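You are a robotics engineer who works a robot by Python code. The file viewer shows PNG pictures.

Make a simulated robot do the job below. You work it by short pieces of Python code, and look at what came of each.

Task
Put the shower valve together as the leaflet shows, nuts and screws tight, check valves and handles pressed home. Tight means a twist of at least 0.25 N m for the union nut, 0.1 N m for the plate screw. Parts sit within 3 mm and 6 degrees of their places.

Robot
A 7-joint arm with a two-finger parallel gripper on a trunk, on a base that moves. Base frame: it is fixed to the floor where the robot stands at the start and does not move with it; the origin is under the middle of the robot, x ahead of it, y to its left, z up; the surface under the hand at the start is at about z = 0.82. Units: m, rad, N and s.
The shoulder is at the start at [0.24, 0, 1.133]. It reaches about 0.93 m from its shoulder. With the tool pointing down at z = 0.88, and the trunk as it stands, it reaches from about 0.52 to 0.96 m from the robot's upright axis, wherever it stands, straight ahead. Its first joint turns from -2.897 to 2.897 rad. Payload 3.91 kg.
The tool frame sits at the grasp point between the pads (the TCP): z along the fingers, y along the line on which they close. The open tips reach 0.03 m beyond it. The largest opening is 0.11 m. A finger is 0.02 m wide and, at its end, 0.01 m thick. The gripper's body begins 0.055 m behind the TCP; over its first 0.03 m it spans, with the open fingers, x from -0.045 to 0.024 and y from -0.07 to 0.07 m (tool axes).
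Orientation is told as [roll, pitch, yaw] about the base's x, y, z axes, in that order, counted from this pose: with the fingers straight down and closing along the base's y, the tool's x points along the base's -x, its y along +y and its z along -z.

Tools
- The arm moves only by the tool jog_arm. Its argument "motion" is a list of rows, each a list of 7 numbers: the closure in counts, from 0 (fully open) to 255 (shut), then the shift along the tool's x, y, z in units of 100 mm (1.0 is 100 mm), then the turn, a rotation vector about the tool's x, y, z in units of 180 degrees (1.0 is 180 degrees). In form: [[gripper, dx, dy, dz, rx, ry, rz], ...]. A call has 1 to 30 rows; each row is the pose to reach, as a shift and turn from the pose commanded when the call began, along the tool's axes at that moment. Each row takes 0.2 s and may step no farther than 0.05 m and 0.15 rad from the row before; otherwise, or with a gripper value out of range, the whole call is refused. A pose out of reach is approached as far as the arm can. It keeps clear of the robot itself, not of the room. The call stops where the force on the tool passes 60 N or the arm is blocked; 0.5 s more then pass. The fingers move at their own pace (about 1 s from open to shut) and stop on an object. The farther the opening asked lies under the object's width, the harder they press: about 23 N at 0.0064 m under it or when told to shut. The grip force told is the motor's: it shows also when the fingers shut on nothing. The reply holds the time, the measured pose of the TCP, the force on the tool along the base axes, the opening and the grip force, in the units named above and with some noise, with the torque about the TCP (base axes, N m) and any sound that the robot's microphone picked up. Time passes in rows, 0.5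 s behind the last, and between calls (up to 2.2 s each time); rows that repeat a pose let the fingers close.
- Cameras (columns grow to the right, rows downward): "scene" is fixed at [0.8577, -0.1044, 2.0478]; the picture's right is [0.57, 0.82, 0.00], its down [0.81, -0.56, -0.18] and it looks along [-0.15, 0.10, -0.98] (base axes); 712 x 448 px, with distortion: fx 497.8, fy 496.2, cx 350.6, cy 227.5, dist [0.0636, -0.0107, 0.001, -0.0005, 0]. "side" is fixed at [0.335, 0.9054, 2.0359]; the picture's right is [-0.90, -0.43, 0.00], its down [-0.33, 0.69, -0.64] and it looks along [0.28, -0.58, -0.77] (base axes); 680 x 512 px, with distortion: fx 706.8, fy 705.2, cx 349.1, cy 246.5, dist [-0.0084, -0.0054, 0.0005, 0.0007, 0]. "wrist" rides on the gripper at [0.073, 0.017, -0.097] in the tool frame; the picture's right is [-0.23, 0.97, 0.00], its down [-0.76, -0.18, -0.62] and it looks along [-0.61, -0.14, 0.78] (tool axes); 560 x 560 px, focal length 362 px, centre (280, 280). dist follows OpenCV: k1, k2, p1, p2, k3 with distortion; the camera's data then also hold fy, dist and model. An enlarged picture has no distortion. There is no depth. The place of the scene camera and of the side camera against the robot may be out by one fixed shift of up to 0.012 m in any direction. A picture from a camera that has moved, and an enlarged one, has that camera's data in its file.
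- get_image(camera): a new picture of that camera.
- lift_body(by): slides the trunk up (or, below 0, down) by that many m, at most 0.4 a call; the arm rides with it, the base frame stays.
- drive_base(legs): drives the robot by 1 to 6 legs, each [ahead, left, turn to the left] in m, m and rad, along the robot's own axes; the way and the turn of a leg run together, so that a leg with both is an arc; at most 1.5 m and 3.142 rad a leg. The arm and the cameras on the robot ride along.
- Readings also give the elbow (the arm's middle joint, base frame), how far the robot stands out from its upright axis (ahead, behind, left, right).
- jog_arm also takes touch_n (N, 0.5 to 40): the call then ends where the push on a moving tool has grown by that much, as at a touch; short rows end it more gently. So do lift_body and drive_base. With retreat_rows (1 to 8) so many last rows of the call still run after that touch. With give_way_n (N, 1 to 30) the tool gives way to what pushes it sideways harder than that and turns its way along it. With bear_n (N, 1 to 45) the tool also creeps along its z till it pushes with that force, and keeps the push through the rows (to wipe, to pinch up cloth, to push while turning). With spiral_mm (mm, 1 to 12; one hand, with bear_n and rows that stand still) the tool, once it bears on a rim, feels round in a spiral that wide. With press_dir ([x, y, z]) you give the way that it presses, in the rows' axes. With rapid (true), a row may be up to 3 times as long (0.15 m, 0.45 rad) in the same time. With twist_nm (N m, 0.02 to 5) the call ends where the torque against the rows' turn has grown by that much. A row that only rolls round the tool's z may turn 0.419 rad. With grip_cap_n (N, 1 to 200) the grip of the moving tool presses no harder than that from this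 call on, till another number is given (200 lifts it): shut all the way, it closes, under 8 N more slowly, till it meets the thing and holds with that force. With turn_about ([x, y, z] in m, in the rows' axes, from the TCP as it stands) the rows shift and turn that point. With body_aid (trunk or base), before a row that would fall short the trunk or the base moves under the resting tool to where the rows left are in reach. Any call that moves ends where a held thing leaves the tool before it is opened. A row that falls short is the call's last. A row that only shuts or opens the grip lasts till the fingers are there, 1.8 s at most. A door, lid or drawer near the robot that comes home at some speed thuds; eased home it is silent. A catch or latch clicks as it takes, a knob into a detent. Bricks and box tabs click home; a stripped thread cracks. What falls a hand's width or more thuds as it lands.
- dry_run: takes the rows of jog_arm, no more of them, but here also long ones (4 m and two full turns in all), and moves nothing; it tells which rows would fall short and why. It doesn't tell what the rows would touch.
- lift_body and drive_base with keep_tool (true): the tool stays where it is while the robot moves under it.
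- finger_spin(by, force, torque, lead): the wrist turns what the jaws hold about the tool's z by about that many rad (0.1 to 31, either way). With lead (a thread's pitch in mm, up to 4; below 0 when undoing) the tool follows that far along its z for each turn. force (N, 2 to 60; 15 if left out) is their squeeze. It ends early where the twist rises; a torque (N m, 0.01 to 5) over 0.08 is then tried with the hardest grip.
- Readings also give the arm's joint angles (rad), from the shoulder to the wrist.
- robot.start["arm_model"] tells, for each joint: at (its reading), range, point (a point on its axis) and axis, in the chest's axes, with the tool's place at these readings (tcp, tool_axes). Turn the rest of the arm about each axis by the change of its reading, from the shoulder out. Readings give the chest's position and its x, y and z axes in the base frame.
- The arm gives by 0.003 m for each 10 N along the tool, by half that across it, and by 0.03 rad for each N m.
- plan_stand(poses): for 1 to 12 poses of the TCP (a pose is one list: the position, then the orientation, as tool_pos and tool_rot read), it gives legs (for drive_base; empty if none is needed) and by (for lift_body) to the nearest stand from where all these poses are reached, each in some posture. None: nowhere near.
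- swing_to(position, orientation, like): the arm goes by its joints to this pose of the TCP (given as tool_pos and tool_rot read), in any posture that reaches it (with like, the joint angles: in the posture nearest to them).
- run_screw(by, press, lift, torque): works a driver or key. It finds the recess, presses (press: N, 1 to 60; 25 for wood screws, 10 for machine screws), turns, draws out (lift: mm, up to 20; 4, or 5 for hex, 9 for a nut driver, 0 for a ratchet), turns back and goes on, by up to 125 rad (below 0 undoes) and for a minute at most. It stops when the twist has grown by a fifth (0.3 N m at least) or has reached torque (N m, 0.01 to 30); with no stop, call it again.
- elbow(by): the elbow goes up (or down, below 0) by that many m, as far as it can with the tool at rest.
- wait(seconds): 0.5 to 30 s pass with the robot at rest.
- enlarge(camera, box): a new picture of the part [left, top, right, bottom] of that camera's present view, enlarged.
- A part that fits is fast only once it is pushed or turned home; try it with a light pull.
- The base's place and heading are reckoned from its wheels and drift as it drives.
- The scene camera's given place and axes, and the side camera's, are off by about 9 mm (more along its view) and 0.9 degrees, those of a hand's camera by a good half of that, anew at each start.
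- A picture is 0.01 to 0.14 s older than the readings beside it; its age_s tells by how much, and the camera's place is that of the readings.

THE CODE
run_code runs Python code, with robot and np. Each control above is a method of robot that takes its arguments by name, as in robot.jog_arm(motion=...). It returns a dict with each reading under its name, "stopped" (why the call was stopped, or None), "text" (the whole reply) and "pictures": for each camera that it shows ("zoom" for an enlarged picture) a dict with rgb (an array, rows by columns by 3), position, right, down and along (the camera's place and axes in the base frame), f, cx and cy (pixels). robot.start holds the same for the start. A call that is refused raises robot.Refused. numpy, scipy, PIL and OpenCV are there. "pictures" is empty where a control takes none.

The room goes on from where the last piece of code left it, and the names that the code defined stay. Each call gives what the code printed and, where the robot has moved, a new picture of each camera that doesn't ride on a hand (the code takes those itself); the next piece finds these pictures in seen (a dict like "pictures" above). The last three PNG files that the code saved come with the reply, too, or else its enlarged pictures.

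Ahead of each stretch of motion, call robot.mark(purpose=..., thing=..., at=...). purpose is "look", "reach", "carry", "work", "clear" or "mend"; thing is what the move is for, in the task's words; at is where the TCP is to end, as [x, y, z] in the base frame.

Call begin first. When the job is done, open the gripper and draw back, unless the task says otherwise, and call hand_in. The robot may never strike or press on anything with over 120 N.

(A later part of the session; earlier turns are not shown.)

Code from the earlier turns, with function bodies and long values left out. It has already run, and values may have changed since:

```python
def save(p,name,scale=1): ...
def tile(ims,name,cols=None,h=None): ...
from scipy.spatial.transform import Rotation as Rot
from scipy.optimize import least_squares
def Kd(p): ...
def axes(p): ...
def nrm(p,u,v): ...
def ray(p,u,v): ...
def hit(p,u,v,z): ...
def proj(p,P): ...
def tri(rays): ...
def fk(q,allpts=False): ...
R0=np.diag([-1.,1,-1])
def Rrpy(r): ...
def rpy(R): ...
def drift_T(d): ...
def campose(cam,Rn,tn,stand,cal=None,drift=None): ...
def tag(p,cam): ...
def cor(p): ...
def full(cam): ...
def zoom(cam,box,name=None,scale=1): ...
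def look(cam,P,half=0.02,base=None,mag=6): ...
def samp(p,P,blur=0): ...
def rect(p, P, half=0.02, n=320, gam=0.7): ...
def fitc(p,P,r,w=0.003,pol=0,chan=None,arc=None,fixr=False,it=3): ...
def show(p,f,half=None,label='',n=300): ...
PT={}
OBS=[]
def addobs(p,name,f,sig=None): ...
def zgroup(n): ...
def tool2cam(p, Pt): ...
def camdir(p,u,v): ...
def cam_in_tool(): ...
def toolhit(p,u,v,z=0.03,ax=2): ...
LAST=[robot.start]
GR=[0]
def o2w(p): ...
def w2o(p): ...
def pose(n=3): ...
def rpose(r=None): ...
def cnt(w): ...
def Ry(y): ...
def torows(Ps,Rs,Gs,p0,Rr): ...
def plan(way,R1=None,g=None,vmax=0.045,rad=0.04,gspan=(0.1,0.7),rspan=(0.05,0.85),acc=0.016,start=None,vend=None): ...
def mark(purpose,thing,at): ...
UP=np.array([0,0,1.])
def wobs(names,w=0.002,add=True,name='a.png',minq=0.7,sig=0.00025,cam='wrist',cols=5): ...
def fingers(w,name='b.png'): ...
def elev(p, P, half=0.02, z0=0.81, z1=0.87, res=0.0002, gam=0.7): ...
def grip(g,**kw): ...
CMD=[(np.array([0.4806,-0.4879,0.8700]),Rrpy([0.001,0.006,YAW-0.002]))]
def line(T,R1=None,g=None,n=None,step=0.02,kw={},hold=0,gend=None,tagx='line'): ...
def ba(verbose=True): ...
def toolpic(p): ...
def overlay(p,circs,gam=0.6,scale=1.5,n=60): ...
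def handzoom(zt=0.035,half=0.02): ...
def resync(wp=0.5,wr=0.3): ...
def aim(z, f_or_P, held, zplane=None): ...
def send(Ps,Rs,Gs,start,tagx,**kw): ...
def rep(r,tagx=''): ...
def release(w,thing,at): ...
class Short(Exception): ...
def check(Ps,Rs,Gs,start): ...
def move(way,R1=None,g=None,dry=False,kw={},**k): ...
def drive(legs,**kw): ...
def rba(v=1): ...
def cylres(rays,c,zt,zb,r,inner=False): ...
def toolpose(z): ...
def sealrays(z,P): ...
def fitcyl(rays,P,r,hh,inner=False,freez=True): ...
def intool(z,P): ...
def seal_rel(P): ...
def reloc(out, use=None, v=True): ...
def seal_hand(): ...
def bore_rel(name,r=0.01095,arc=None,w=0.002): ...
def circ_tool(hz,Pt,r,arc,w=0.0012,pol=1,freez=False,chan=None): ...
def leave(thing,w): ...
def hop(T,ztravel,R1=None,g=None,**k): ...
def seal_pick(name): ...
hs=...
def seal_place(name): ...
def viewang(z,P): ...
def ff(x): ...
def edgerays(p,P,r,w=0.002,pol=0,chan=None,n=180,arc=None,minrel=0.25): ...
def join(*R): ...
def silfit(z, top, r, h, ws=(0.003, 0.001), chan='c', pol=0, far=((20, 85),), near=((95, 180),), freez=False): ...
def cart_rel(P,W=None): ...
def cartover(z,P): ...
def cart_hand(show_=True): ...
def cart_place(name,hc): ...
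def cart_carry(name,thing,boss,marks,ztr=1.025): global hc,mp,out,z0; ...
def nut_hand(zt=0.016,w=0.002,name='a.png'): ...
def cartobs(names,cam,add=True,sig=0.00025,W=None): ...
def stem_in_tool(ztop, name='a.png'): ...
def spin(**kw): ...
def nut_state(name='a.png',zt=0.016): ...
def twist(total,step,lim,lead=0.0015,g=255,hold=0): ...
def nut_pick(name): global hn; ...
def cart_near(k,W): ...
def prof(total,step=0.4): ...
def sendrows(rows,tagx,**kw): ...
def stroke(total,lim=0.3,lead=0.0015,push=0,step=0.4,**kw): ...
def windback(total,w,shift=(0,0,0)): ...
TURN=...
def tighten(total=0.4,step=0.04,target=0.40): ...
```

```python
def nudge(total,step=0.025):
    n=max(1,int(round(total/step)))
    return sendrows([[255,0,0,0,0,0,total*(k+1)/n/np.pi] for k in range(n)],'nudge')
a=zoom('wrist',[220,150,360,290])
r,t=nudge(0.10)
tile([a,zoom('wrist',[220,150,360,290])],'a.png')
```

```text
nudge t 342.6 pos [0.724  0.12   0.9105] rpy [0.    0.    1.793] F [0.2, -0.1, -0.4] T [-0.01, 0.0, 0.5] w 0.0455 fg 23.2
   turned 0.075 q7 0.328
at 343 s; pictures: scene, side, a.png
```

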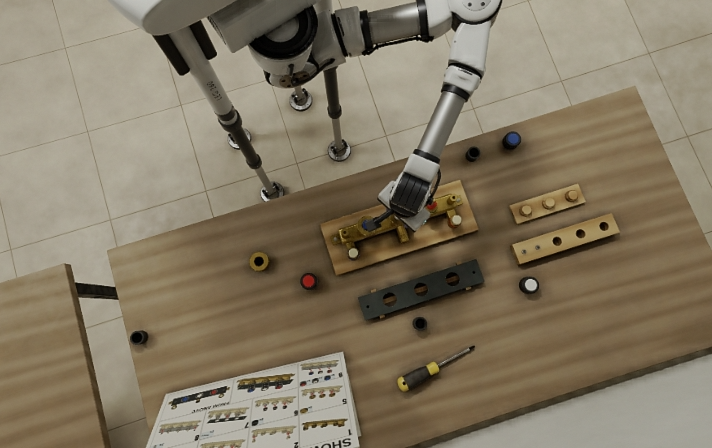

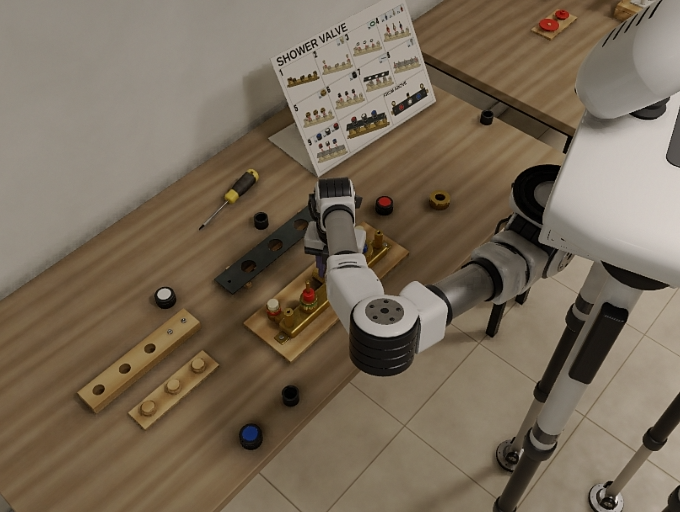

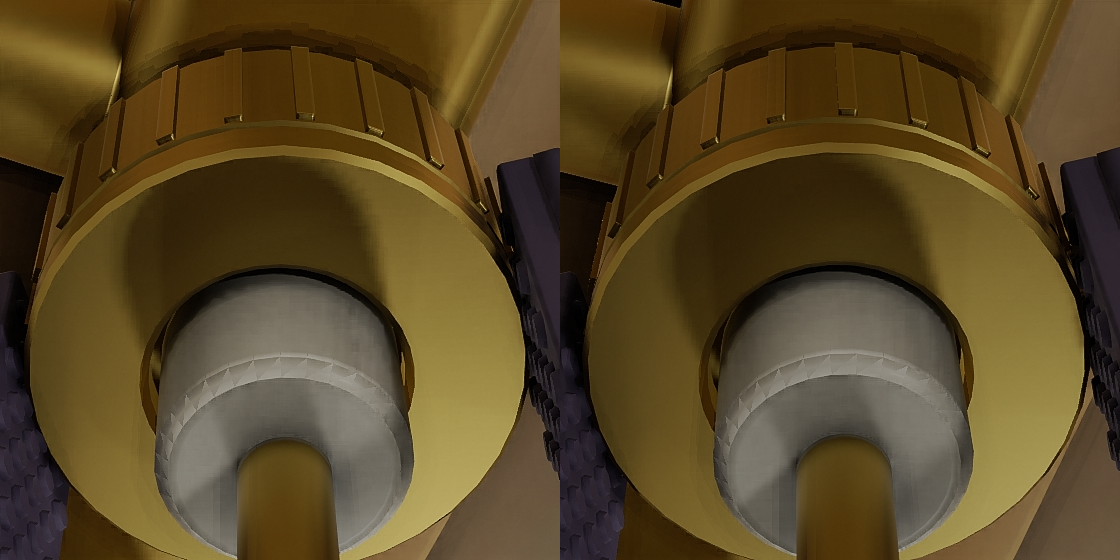

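```python
leave('union nut',0.062)
OBS[:]=[o for o in OBS if o['name']!='cart_mid'];PT['cart_mid']=np.r_[PT['b_mid'][:2],0.9085]
mark('reach','union nut',PT['nut1']+UP*0.016)
YP=1.8
hop(PT['nut1']+UP*0.075,1.0,Ry(YP),rad=0.045)
W,out=wobs(['nut1'],w=0.003,add=False,name=None);addobs(*[out['nut1'][0],'nut1',out['nut1'][1]],0.0002)
nut_pick('nut1')
mark('carry','union nut',PT['b_red']+UP*0.03)
p=CMD[0][0];T=np.r_[PT['b_red'][:2],0.997]
move([np.r_[p[:2],1.005],T+UP*0.008,T],Ry(YP),rad=0.06,acc=0.014)
W=full('wrist');save(W,'b.png')
z,Q=cart_near('cart_red',W)
o3,i3=cartobs(['cart_mid'],'wrist',add=False,W=W);print(LAST[0]['joint angles'])
```

```text
grip t 343.3 pos [0.724  0.1199 0.9106] rpy [ 0.001 -0.002  1.778] F [0.0, -0.2, -0.4] T [-0.02, 0.0, 0.01] w 0.0622 fg 0.1
    ['mean force: [-0.23, 0.16, -0.14]']
move t 346.6 pos [ 0.6252 -0.219   0.9171] rpy [ 0.001 -0.008  1.807] F [0.3, -0.4, -0.2] T [0.01, 0.03, 0.02] w 0.0622 fg 0.1
nut1 d mm [-2.12  0.91] dia 23.31 q 1.0
[-0.0025  0.0005 -0.0602]
line t 348.1 pos [ 0.6218 -0.2173  0.8567] rpy [ 0.001 -0.006  1.807] F [0.8, -0.2, 0.5] T [0.01, 0.02, -0.01] w 0.0622 fg 0.0
nut hole in tool [ 1.23  0.17 16.  ] 23.23 0.99 free z [ 1.66  0.25 15.33] 0.016
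line t 349.5 pos [ 0.622  -0.2179  0.8567] rpy [ 0.001 -0.006  1.807] F [-0.4, -0.1, -0.8] T [0.0, -0.01, -0.01] w 0.0459 fg 23.3
nut hole in tool [-0.1   0.13 16.  ] 23.25 0.98 free z [ 0.41  0.23 15.23] 0.015
move t 353.3 pos [0.7461 0.1961 0.9976] rpy [0.001 0.002 1.808] F [0.1, -0.4, -2.0] T [-0.01, -0.02, 0.02] w 0.0459 fg 22.7
cart_red [0.05 1.83 0.  ] 0.023
[-1.398, 1.709, 1.463, 2.143, 1.395, 1.587, 0.578]
at 353 s; pictures: scene, side, b.png, c.png
```

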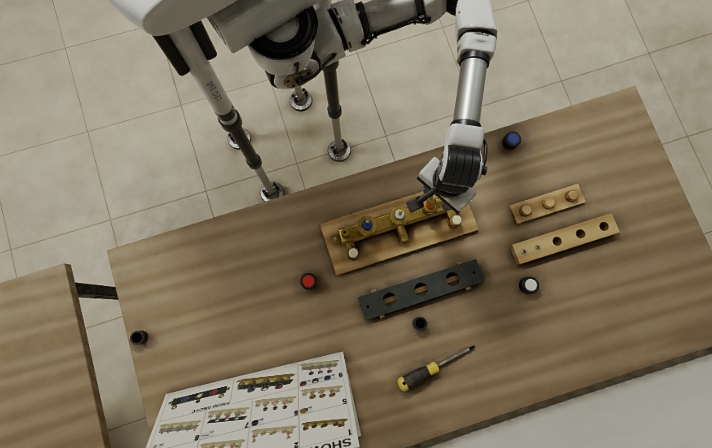

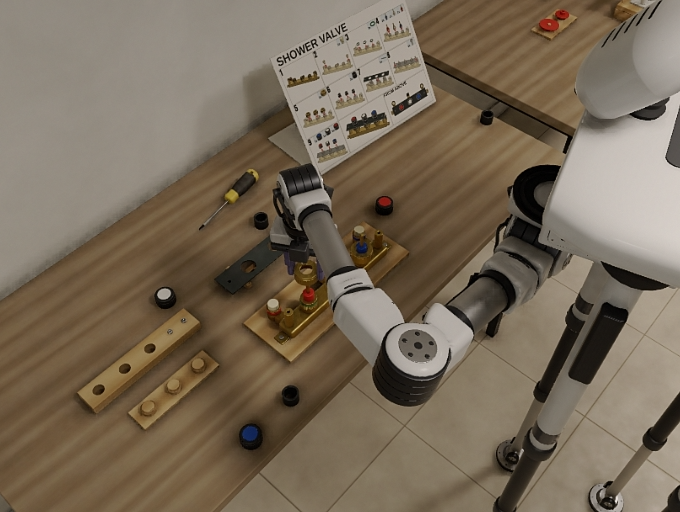

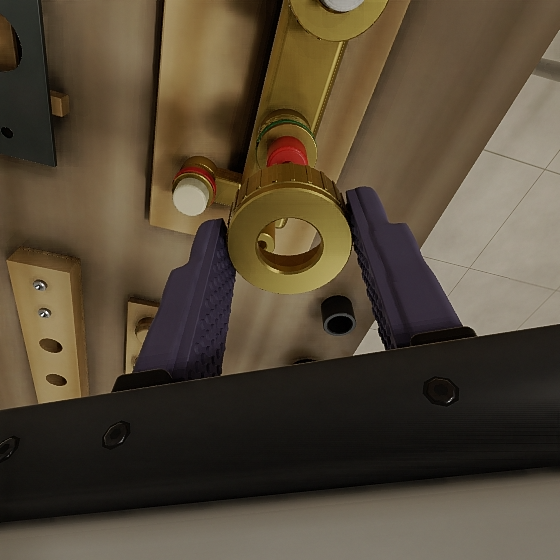

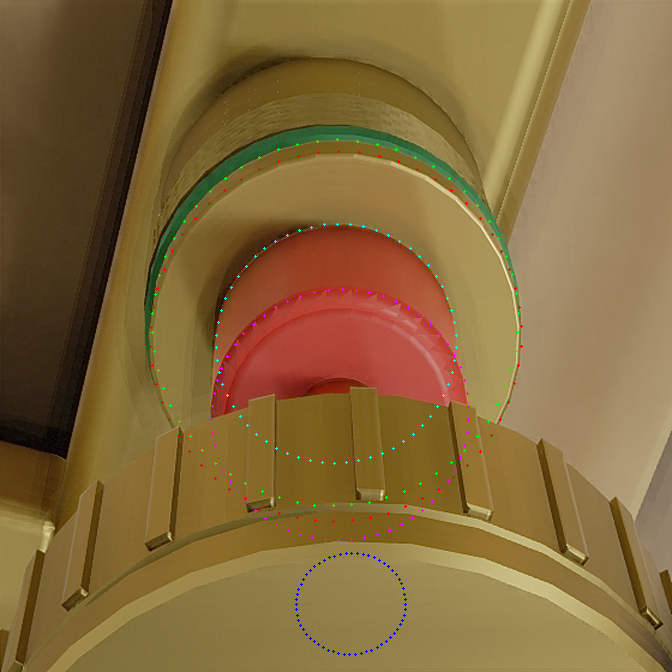

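```python
hn=np.array([0.0003,0.0002,0.0153])
d=aim(z,Q+0.5*np.r_[(PT['b_red']-PT['cart_red'])[:2],0],hn+[0,0,0.008]);print(d)
line(CMD[0][0]+d,step=0.014)
s_=stem_in_tool(0.0233,'b.png');off=np.array([s_[0]-0.0008,s_[1]-0.0002,0])
if np.linalg.norm(off)<0.0015:
    p,R=CMD[0];p=p.copy()
    r=line(p+0.5*R@off-UP*0.026,step=0.004,kw=dict(touch_n=5))
    dn=p[2]-CMD[0][0][2];print('down',round(dn*1000,1))
    if 0.012<dn<0.018:
        mark('work','union nut',np.r_[PT['b_red'][:2],0.911])
        r,TURN=stroke(2.8-LAST[0]['joint angles'][6],push=0.0008)
    nut_state()
```

```text
[-0.0007  0.     -0.0657]
line t 354.8 pos [0.7458 0.1983 0.9311] rpy [0.001 0.002 1.808] F [0.2, 0.5, -0.9] T [0.01, -0.01, 0.01] w 0.0459 fg 23.4
stem in tool [ 1.42  0.35 23.3 ] 0.042
line t 356.5 pos [0.7462 0.1985 0.9171] rpy [-0.001  0.002  1.807] F [4.5, 0.5, -2.2] T [0.04, -0.07, 0.0] w 0.0459 fg 22.6
    ["stopped in row 6: the force on the tool changed by as much as was asked; the commanded pose now lies on the row's line, as far along as the tool got"]
down 14.1
stroke t 358.5 pos [0.7465 0.1981 0.9166] rpy [-0.    -0.005 -0.424] F [8.0, -1.2, -0.6] T [-0.1, -0.06, 0.07] w 0.0459 fg 23.3
   turned 2.23 q7 2.794
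nut top in tool [ 0.2   0.01 16.15] 0.053 stem tip [ -2.68  -0.86 -22.61] tip above nut 38.76
at 359 s; pictures: scene, side, b.png, a.png
```

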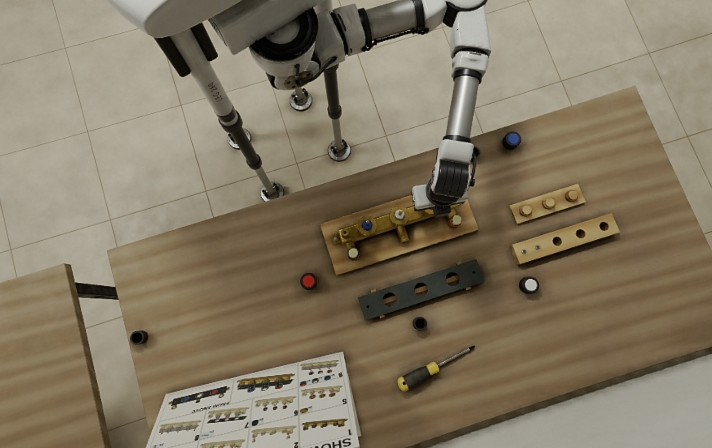

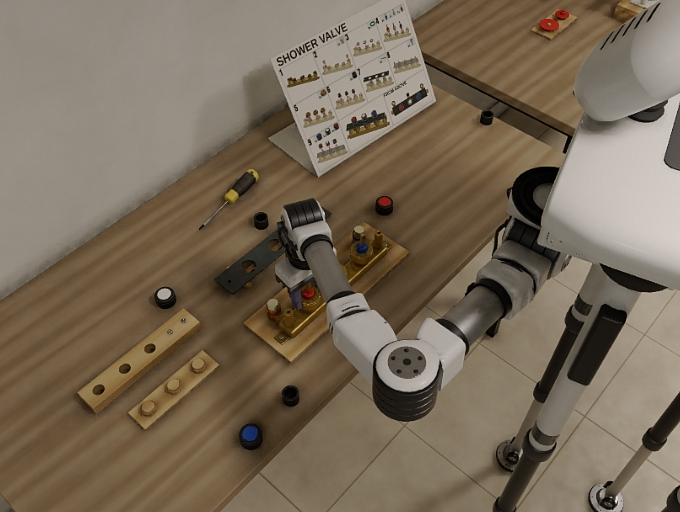

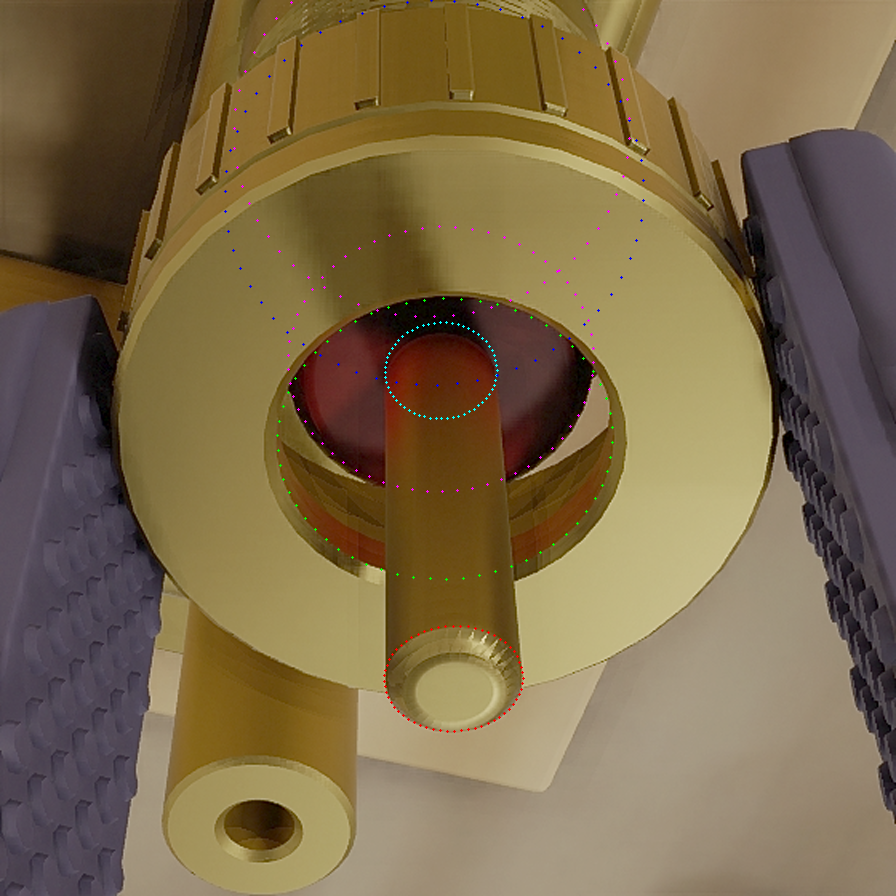

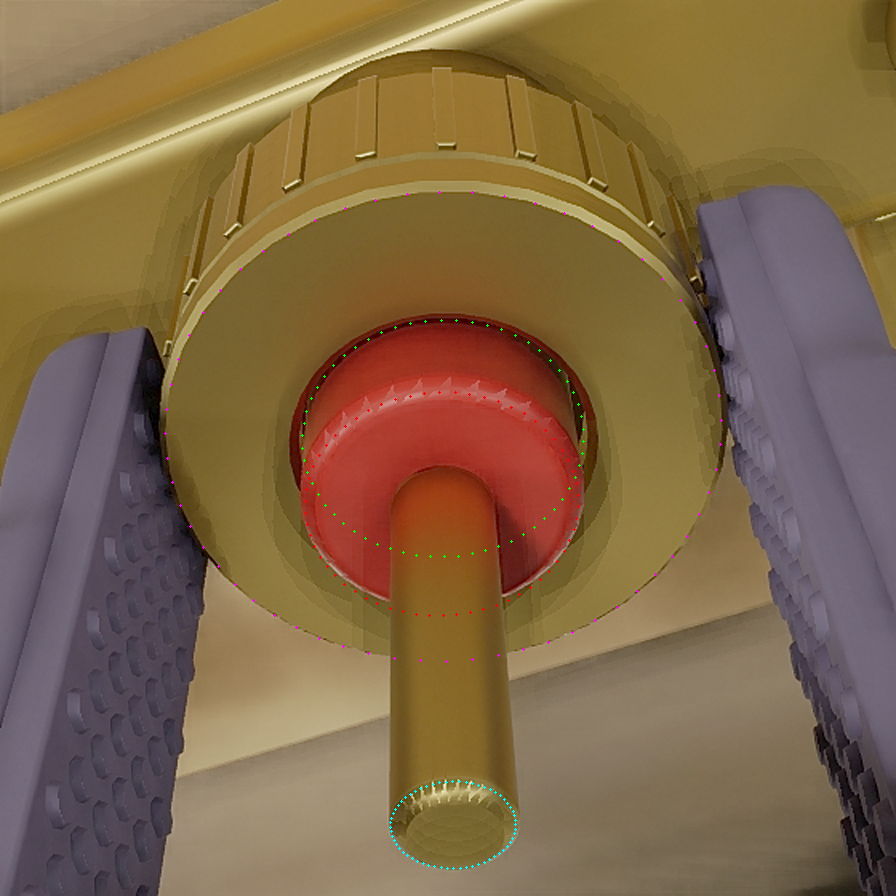

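```python
for i in range(5):
    F=np.array(LAST[0]['contact_force']);p,R=CMD[0]
    sh=R.T@np.r_[F[:2]*0.00014,0] if np.linalg.norm(F[:2])>2.5 else np.zeros(3)
    windback(LAST[0]['joint angles'][6]+2.8,0.055,shift=sh)
    r,t=stroke(2.8-LAST[0]['joint angles'][6],lim=0.22);TURN+=t
    if r['stopped']: break
print(TURN);nut_state()
```

```text
back t 364.2 pos [0.7457 0.1967 0.9148] rpy [-0.    -0.004 -1.113] F [0.4, 0.7, 0.2] T [-0.02, -0.01, -0.02] w 0.0448 fg 22.9
   turned -5.59 q7 -2.796
stroke t 367.8 pos [0.7464 0.1966 0.9137] rpy [-0.    -0.001 -0.436] F [0.6, 0.2, 0.2] T [0.0, -0.04, 0.03] w 0.0448 fg 22.8
   turned 5.602 q7 2.806
back t 373.2 pos [0.7465 0.1964 0.9136] rpy [ 0.002  0.    -1.106] F [-0.5, 0.2, 0.1] T [0.02, 0.0, 0.02] w 0.0458 fg 22.5
   turned -5.609 q7 -2.803
stroke t 376.8 pos [0.7467 0.1958 0.9134] rpy [ 0.002  0.002 -0.433] F [0.9, 0.2, 0.4] T [-0.04, 0.06, -0.04] w 0.0458 fg 23.2
   turned 5.606 q7 2.803
back t 382.2 pos [0.7464 0.1967 0.9118] rpy [ 0.001 -0.003 -1.107] F [-0.4, 0.3, 1.0] T [-0.01, 0.02, -0.02] w 0.0448 fg 22.4
   turned -5.601 q7 -2.798
stroke t 385.8 pos [0.7462 0.1968 0.9115] rpy [-0.002  0.    -0.426] F [0.0, 1.1, -0.4] T [0.03, -0.07, 0.05] w 0.0449 fg 23.3
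   turned 5.596 q7 2.798
back t 391.2 pos [0.7466 0.1966 0.912 ] rpy [ 0.002 -0.002 -1.108] F [0.1, 0.3, 0.6] T [-0.08, 0.14, 0.01] w 0.0457 fg 22.9
   turned -5.589 q7 -2.791
stroke t 393.9 pos [0.7455 0.1976 0.9105] rpy [-0.004  0.001  1.708] F [0.4, -0.1, -0.4] T [-0.06, 0.16, -0.07] w 0.045 fg 23.3
    ['stopped in row 12: the torque grew by the amount asked; the commanded pose is now the measured one']
   turned 3.461 q7 0.67
22.494999999999997
nut top in tool [ 0.53  0.05 15.61] 0.031 stem tip [  0.95   0.4  -25.71] tip above nut 41.32
at 394 s; pictures: scene, side, a.png
```

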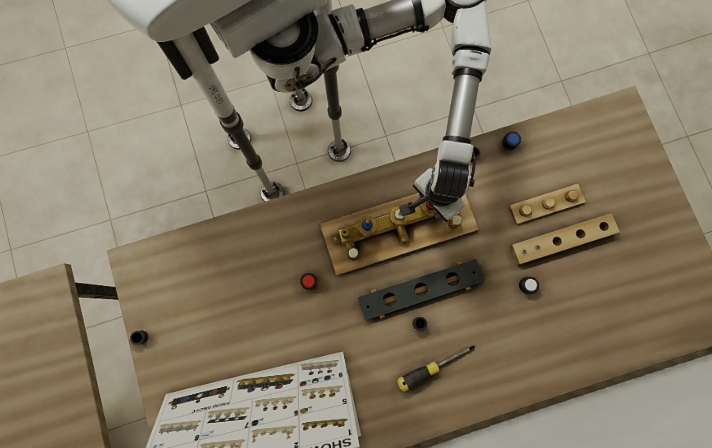

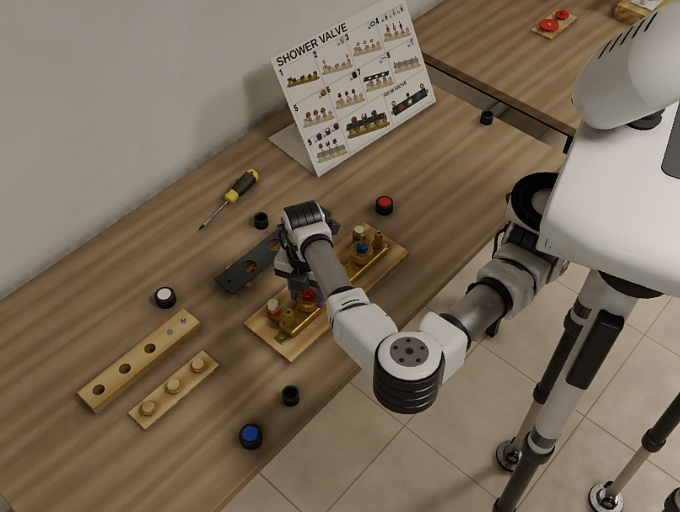

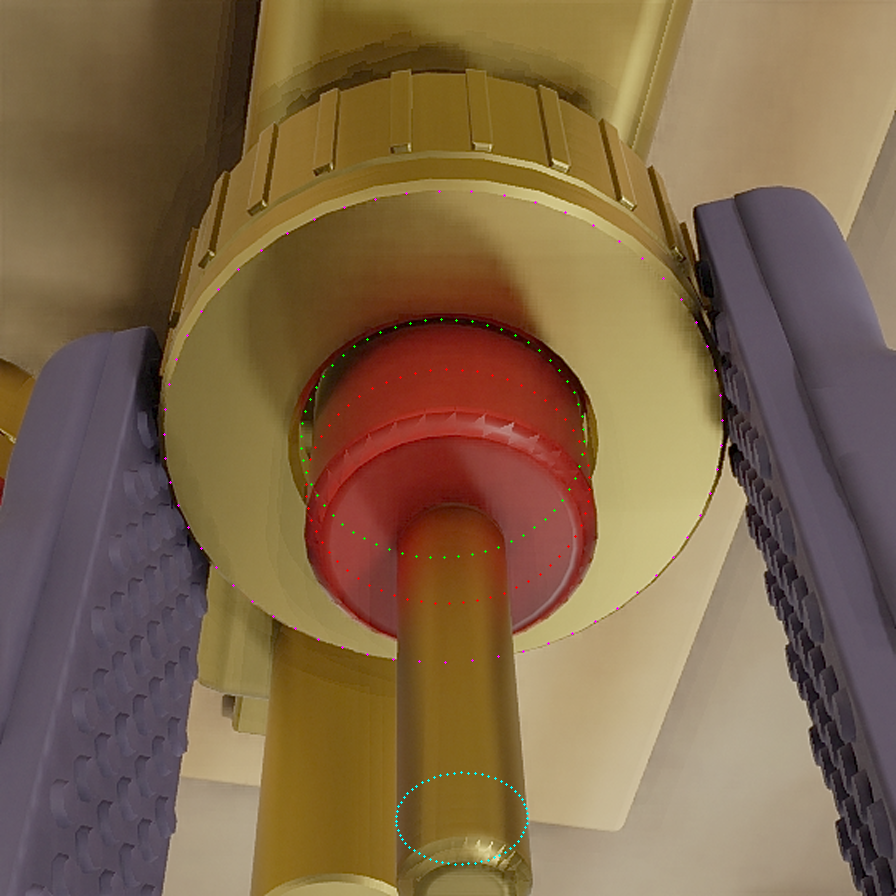

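```python
a=zoom('wrist',[220,150,360,290]);ims=[a]
for s in (0.25,0.08,0.08,0.08):
    r,t=nudge(s,0.03);ims.append(zoom('wrist',[220,150,360,290]))
    if r['torque'][2]>0.36: break
tile(ims,'a.png',3,h=420)
```

```text
nudge t 395.8 pos [0.7456 0.1977 0.9105] rpy [0.    0.002 1.468] F [0.1, -0.9, 0.2] T [-0.06, 0.2, 0.24] w 0.0448 fg 22.9
   turned 0.241 q7 0.911
nudge t 396.6 pos [0.7457 0.1977 0.9105] rpy [-0.001  0.003  1.39 ] F [-0.4, -0.4, 0.0] T [0.0, -0.1, 0.41] w 0.0448 fg 23.1
   turned 0.079 q7 0.99
at 397 s; pictures: scene, side, a.png
```

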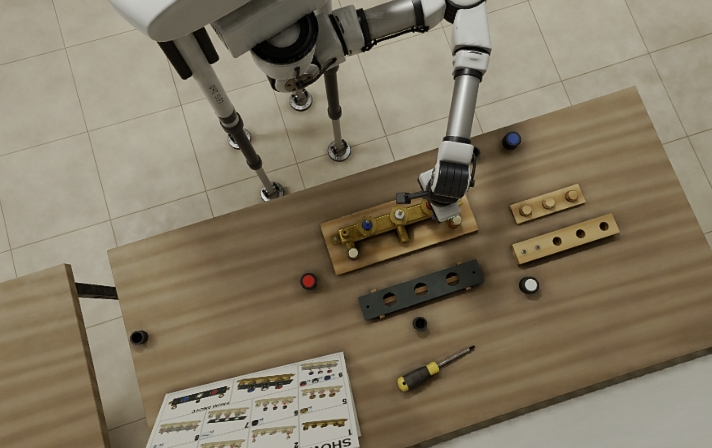

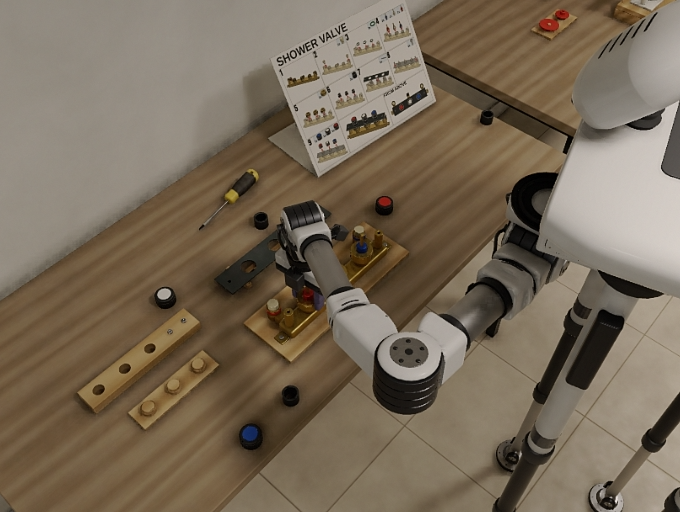

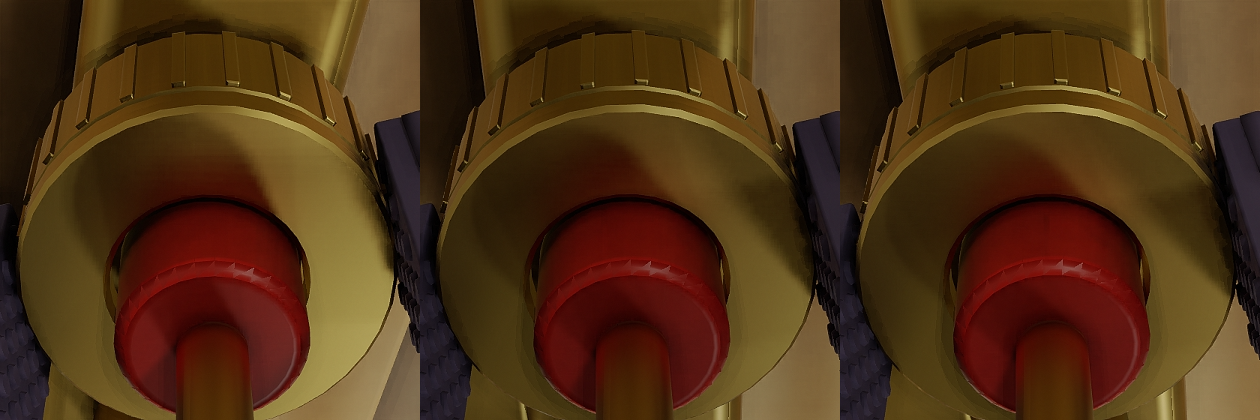

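```python
leave('union nut',0.058)
OBS[:]=[o for o in OBS if o['name']!='cart_red'];PT['cart_red']=np.r_[PT['b_red'][:2],0.9085]
mark('reach','sleeve',PT['sl1']+UP*0.015)
YB=0.3
hop(PT['sl1']+UP*0.075,1.0,Ry(YB),cnt(0.05),rad=0.04,gspan=(0.3,1))
W,out=wobs(['sl1','blueH'],w=0.003,add=False,name='c.png');print(LAST[0]['joint angles'])
def tipobs(names,cam,add=True,W=None,sig=0.00015,w0=0.002):
    W=W or full(cam);out={};ims=[]
    for k in names:
        z=look(cam,PT[k],0.012,W)
        if z is None: continue
        P=PT[k].copy()
        try:
            for w in (w0,0.0008,0.0005):
                a=viewang(z,P);R4=edgerays(z,P,0.004,w,0,None,arc=[(a-105,a+105)]);P,e=fitcyl(R4,P-UP*0.01,0.004,0.01,freez=False);P=P+UP*0.01
        except Exception as ex: print(k,ex);continue
        f=dict(P=P,r=0.004,q=1.0 if e<0.00008 else 0.8 if e<0.00013 else 0,E=np.array([R4[0]+d*(R4[0][2]-P[2]) for d in R4[1]])[:,:2]);out[k]=(z,f);print(cam,k,np.round((P-PT[k])*1000,2),round(e*1000,3));ims.append(show(z,f,0.009,k,220))
        if add and f['q']: addobs(z,k,f,sig)
    return out,ims
_zg=zgroup
def zgroup(n): return 'tip_' if n.startswith('tip_') else _zg(n)
for c in ('blue','mid','red'): PT['tip_'+c]=np.r_[PT['b_'+c][:2],0.9415]
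TP=['tip_blue','tip_mid','tip_red']
o1,i1=tipobs(TP,'scene',add=False);o2,i2=tipobs(TP,'side',add=False);tile(i1+i2,'a.png',6)
```

```text
grip t 397.3 pos [0.7456 0.1977 0.9105] rpy [0.001 0.003 1.378] F [0.1, -0.1, 0.7] T [-0.01, 0.06, 0.0] w 0.0576 fg 0.0
    ['mean force: [0.17, -0.01, -0.27]']
move t 400.5 pos [0.6924 0.3765 0.9212] rpy [-0.     0.002  0.297] F [-0.1, -0.6, 0.3] T [0.03, 0.02, 0.05] w 0.0497 fg 0.0
sl1 d mm [-0.99 -0.44] dia 23.16 q 0.97
blueH d mm [-0.62 -0.05] dia 27.0 q 0.93
[-1.751, 1.587, 1.562, 2.007, 1.553, 1.574, 2.585]
scene tip_blue [ 0.68 -0.03  0.  ] 0.038
scene tip_mid [ 0.02 -0.4   0.  ] 0.079
scene tip_red [ 0.14 -0.54  0.  ] 0.126
side tip_blue [0.18 0.37 0.  ] 0.094
side tip_mid [-0.29  0.82  0.  ] 0.194
side tip_red [-0.42  0.43  0.  ] 0.082
at 401 s; pictures: scene, side, c.png, a.png
```

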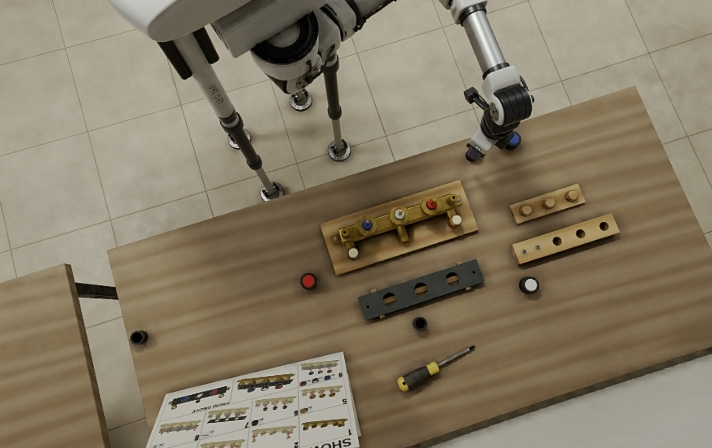

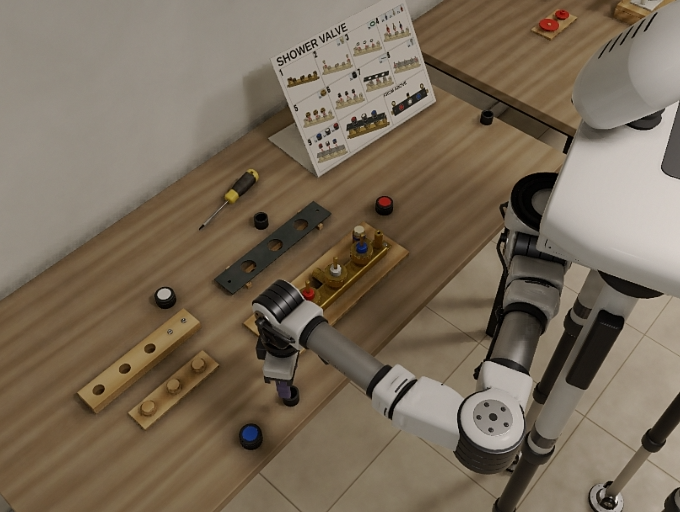

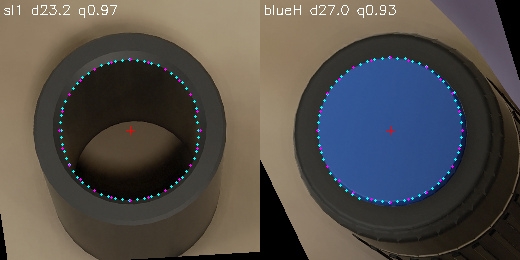

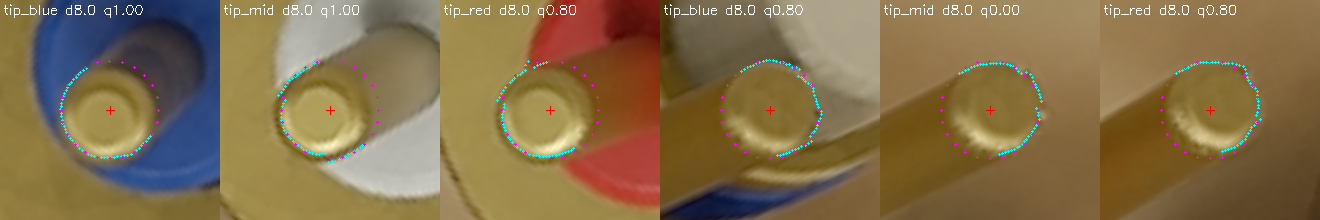

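```python
for k in ('sl1','blueH'): addobs(out[k][0],k,out[k][1],0.0002)
def sleeve_hand(zt=0.015,name=None):
    hz=handzoom(zt,0.024);f=fitc(hz,[0,0,-zt],0.01155,w=0.002,pol=1);P=f['P'].copy()
    for ww in (0.0008,0.0005):
        a=viewang(hz,P);P,e=fitcyl(edgerays(hz,P,0.01155,ww,1,None,arc=[(a-170,a+170)]),P,0.01155,0,freez=True)
    print('sleeve hole in tool',np.round(R0@f['P']*1000,2),round(f['r']*2000,2),round(f['q'],2),'free z',np.round(R0@P*1000,2),round(e*1000,3))
    if name: save(overlay(hz,[(f['P'],f['r']),(f['P']+UP*0.0005,0.016),(f['P']-UP*0.0235,0.016)],scale=1.2,gam=0.45),name)
    return 0.5*(R0@f['P']+R0@P)
def sleeve_pick(name):
    global hs
    d=aim(*out[name],[0,0,0.015]);print(d)
    line(CMD[0][0]+d,step=0.014)
    h=sleeve_hand();p,R=CMD[0]
    if np.linalg.norm(h[:2])>0.003: raise Short('check')
    line(p+R@np.r_[h[:2]*0.7,0],gend=255);hs=sleeve_hand(name='c.png')
def body_near(k,W,name='a.png'):
    # the cartridge body above its nut: near rim of the nut's hole is ignored; sides and top rim are used
    z=look('wrist',PT[k]-UP*0.005,0.028,W);P=PT[k].copy()
    for w in (0.003,0.0012,0.0006):
        a=viewang(z,P)
        R1=edgerays(z,P-UP*0.006,0.0109,w,0,'c',arc=[(a+84,a+100),(a-100,a-84)])
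        R2=edgerays(z,P-UP*0.0135,0.0228,w,0,None,arc=[(a+70,a+100),(a-100,a-70)])
        R3=edgerays(z,P-UP*0.0132,0.0124,min(w,0.0012),1,None,arc=[(a+120,a+240)])
        def f(x): return np.r_[cylres(R1,x,P[2]-.001,P[2]-.014,.0109),cylres(R3,x,P[2]-.0132,P[2]-.0132,.0124)]
        s=least_squares(f,P[:2],loss='cauchy',f_scale=1.5e-4,x_scale=1e-3);P=np.r_[s.x,P[2]]
    print(k,np.round((P-PT[k])*1000,2),round(np.median(abs(s.fun))*1000,3))
    if name: save(overlay(z,[(P-UP*0.0008,0.011),(P-UP*0.0132,0.0124),(P-UP*0.0135,0.0228),(P+UP*0.033,0.004)],scale=1.3),name)
    return z,P
sleeve_pick('sl1')
mark('carry','sleeve',PT['b_red']+UP*0.05)
hop(np.r_[PT['b_red'][:2],1.0],1.008,Ry(YB),rad=0.045)
W,out=wobs(['post_red'],add=False,name=None);save(W,'b.png')
o3,i3=tipobs(['tip_mid','tip_blue'],'wrist',add=False,W=W,w0=0.003);out.update(o3);z0,mp=reloc(out);print((mp(PT['cart_red'])-PT['cart_red'])*1000)
z,Q=body_near('cart_red',W)
```

```text
[-0.0014 -0.0004 -0.0606]
line t 401.9 pos [0.6901 0.3757 0.8603] rpy [-0.     0.002  0.297] F [0.1, -0.2, -0.1] T [0.01, -0.03, -0.01] w 0.0497 fg 0.1
sleeve hole in tool [-0.62 -0.27 15.  ] 23.31 0.98 free z [ 0.18 -0.11 13.8 ] 0.012
line t 403.2 pos [0.69   0.3766 0.8603] rpy [-0.     0.002  0.297] F [-0.8, -0.7, -0.6] T [0.01, 0.03, -0.01] w 0.0308 fg 23.2
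sleeve hole in tool [-0.17  0.2  15.  ] 23.21 0.99 free z [ 0.29  0.29 14.3 ] 0.012
move t 406.1 pos [0.7473 0.1952 1.0003] rpy [-0.     0.002  0.297] F [0.9, -0.4, -0.2] T [0.01, -0.01, -0.01] w 0.0308 fg 23.4
post_red d mm [-0.6  -0.11] dia 6.56 q 1.0
wrist tip_mid [-0.91 -0.73  0.  ] 0.039
reloc ['post_red', 'tip_mid'] [-1.08 -0.37  0.85 -1.35] max res 0.1
[-1.0659 -0.3742  0.8524]
cart_red [-0.68 -0.5   0.  ] 0.024
at 406 s; pictures: scene, side, c.png, b.png, a.png
```

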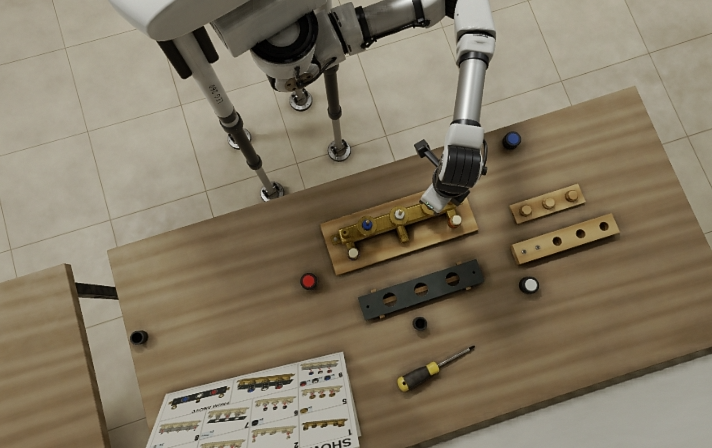

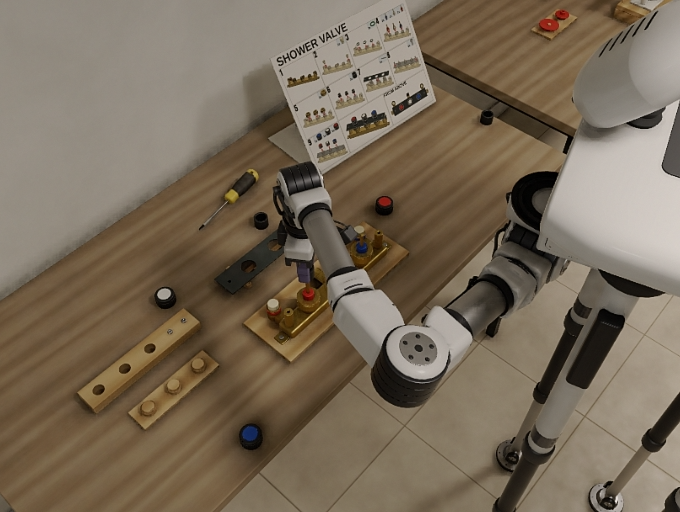

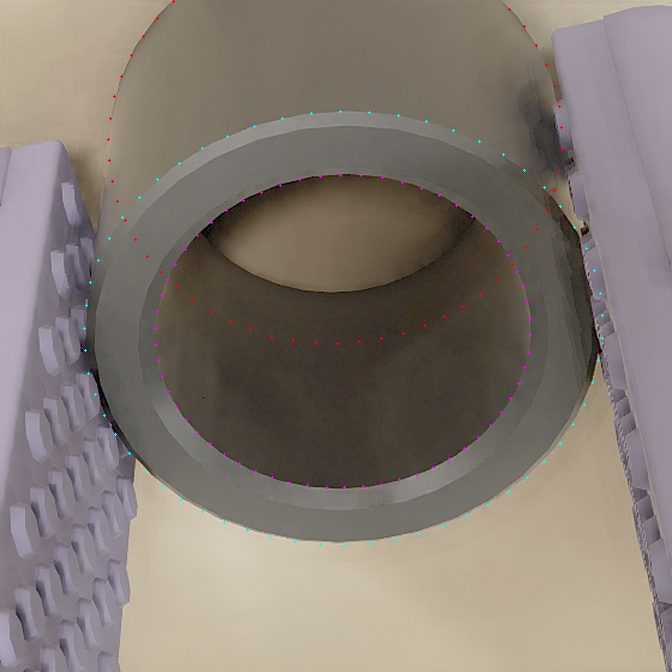

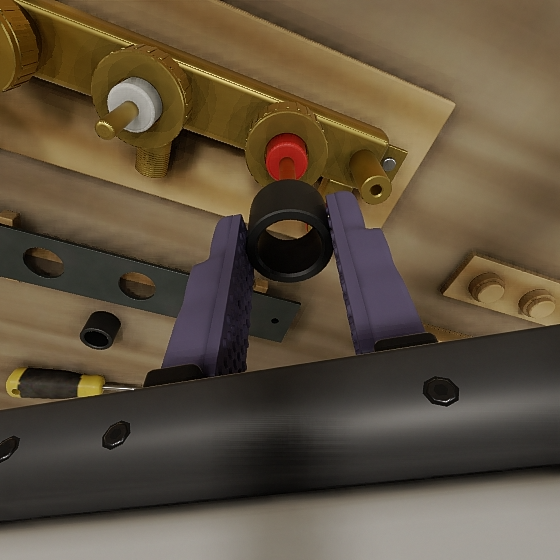

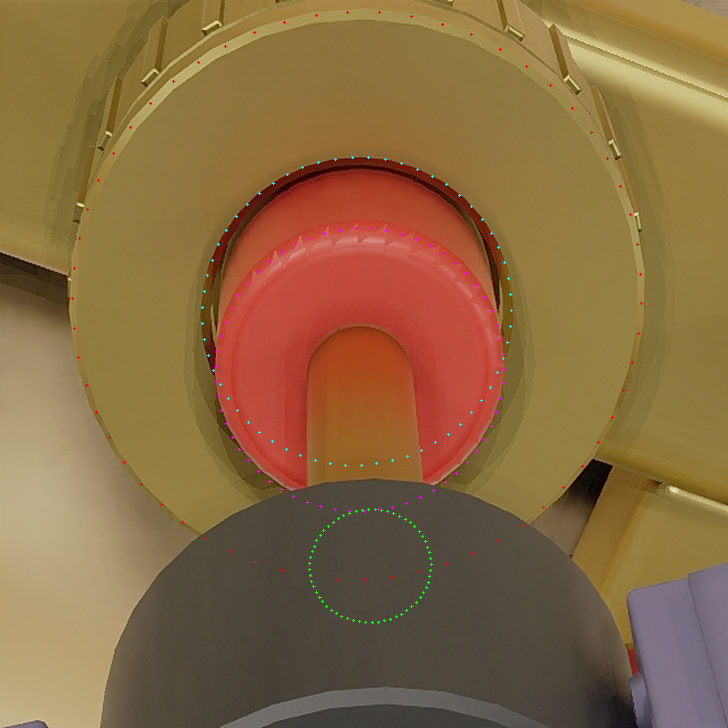

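```python
def sleeve_place(z,Q):
    d=aim(z,Q,hs+[0,0,0.024]);print(d);T=CMD[0][0]+d
    line(T+UP*0.003,step=0.014)
    r=line(T-UP*0.019,step=0.004,kw=dict(touch_n=5))
    s=T[2]-CMD[0][0][2];print('sunk mm',round(s*1000,1));W=full('wrist');save(zoom('wrist',[190,145,390,345]),'a.png');return s
s=sleeve_place(z0,mp(PT['cart_red']))
```

```text
[-0.0013  0.0006 -0.0532]
line t 407.4 pos [0.7457 0.1974 0.9494] rpy [-0.     0.002  0.297] F [-0.1, -0.6, 0.2] T [-0.01, -0.01, -0.01] w 0.0308 fg 22.6
line t 409.1 pos [0.7453 0.197  0.936 ] rpy [-0.001  0.002  0.297] F [-0.2, -0.6, 0.2] T [0.02, -0.01, -0.04] w 0.0308 fg 22.8
    ["stopped in row 6: the force on the tool changed by as much as was asked; the commanded pose now lies on the row's line, as far along as the tool got"]
sunk mm 10.8
at 409 s; pictures: scene, side, a.png
```

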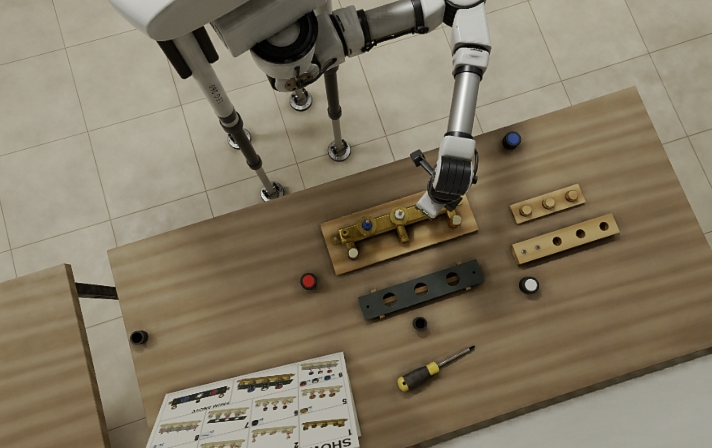

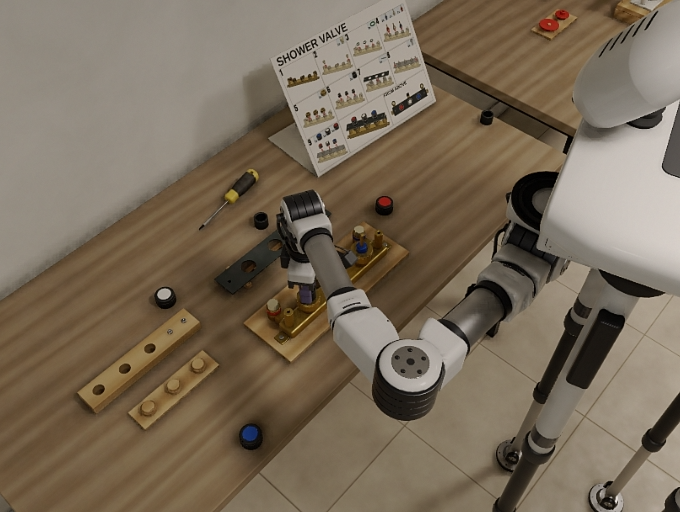

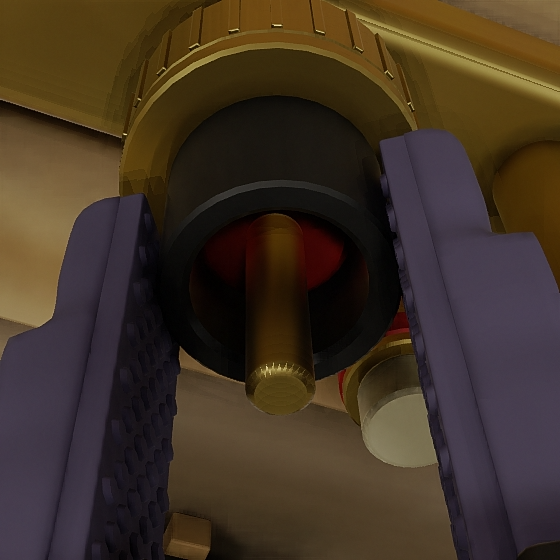

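```python
leave('sleeve',0.05)
mark('reach','sleeve',PT['sl2']+UP*0.015)
hop(PT['sl2']+UP*0.075,1.0,Ry(YB),rad=0.04)
W,out=wobs(['sl2'],w=0.003,add=False,name=None);addobs(out['sl2'][0],'sl2',out['sl2'][1],0.0002)
zs=look('side',PT['b_red']+UP*0.02,0.04);save(elev(zs,PT['b_red'],half=0.035,z0=0.85,z1=0.96,res=0.00018),'b.png')
sleeve_pick('sl2')
mark('carry','sleeve',PT['b_mid']+UP*0.05)
hop(np.r_[PT['b_mid'][:2],1.0],1.008,Ry(YB),rad=0.045)
W,out=wobs(['post_red','post_blue'],add=False,name=None)
o3,i3=tipobs(['tip_red','tip_blue'],'wrist',add=False,W=W,w0=0.003);out.update(o3);z0,mp=reloc(out);print((mp(PT['cart_mid'])-PT['cart_mid'])*1000)
z,Q=body_near('cart_mid',W)
```

```text
grip t 409.9 pos [0.7453 0.197  0.936 ] rpy [-0.001  0.002  0.297] F [-0.2, -0.2, 0.5] T [-0.01, -0.02, 0.02] w 0.0499 fg 0.1
    ['mean force: [-0.01, -0.07, -0.06]']
move t 412.9 pos [0.9614 0.0207 0.9203] rpy [-0.     0.002  0.297] F [-1.6, 1.0, -0.3] T [-0.02, 0.03, -0.01] w 0.0499 fg 0.1
sl2 d mm [-1.07  0.24] dia 23.32 q 0.97
[-0.0008 -0.0005 -0.0601]
line t 414.3 pos [0.9603 0.0202 0.8589] rpy [-0.001  0.002  0.297] F [0.0, -0.3, -1.2] T [0.01, 0.02, -0.04] w 0.0499 fg 0.1
sleeve hole in tool [-0.89  0.4  15.  ] 23.43 0.98 free z [ 0.21  0.6  13.35] 0.012
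line t 415.4 pos [0.9615 0.0217 0.8599] rpy [-0.001  0.002  0.297] F [-0.4, 0.1, -0.2] T [0.02, 0.03, 0.06] w 0.031 fg 23.6
sleeve hole in tool [-0.45  0.1  15.  ] 23.37 0.98 free z [ 0.49  0.27 13.59] 0.012
move t 418.4 pos [0.7241 0.1196 0.9998] rpy [-0.001  0.002  0.297] F [0.8, 0.2, 0.0] T [0.03, -0.04, -0.02] w 0.031 fg 23.3
post_red d mm [0.14 0.71] dia 6.51 q 1.0
post_blue d mm [0.3  0.82] dia 6.77 q 0.98
wrist tip_red [-0.01  0.05  0.  ] 0.164
wrist tip_blue [0.18 0.87 0.  ] 0.011
reloc ['post_red', 'post_blue', 'tip_blue'] [ 0.25  0.78 -0.12  0.33] max res 0.3
[ 0.2395  0.7864 -0.1225]
cart_mid [0.62 0.93 0.  ] 0.083
at 418 s; pictures: scene, side, b.png, c.png, a.png
```

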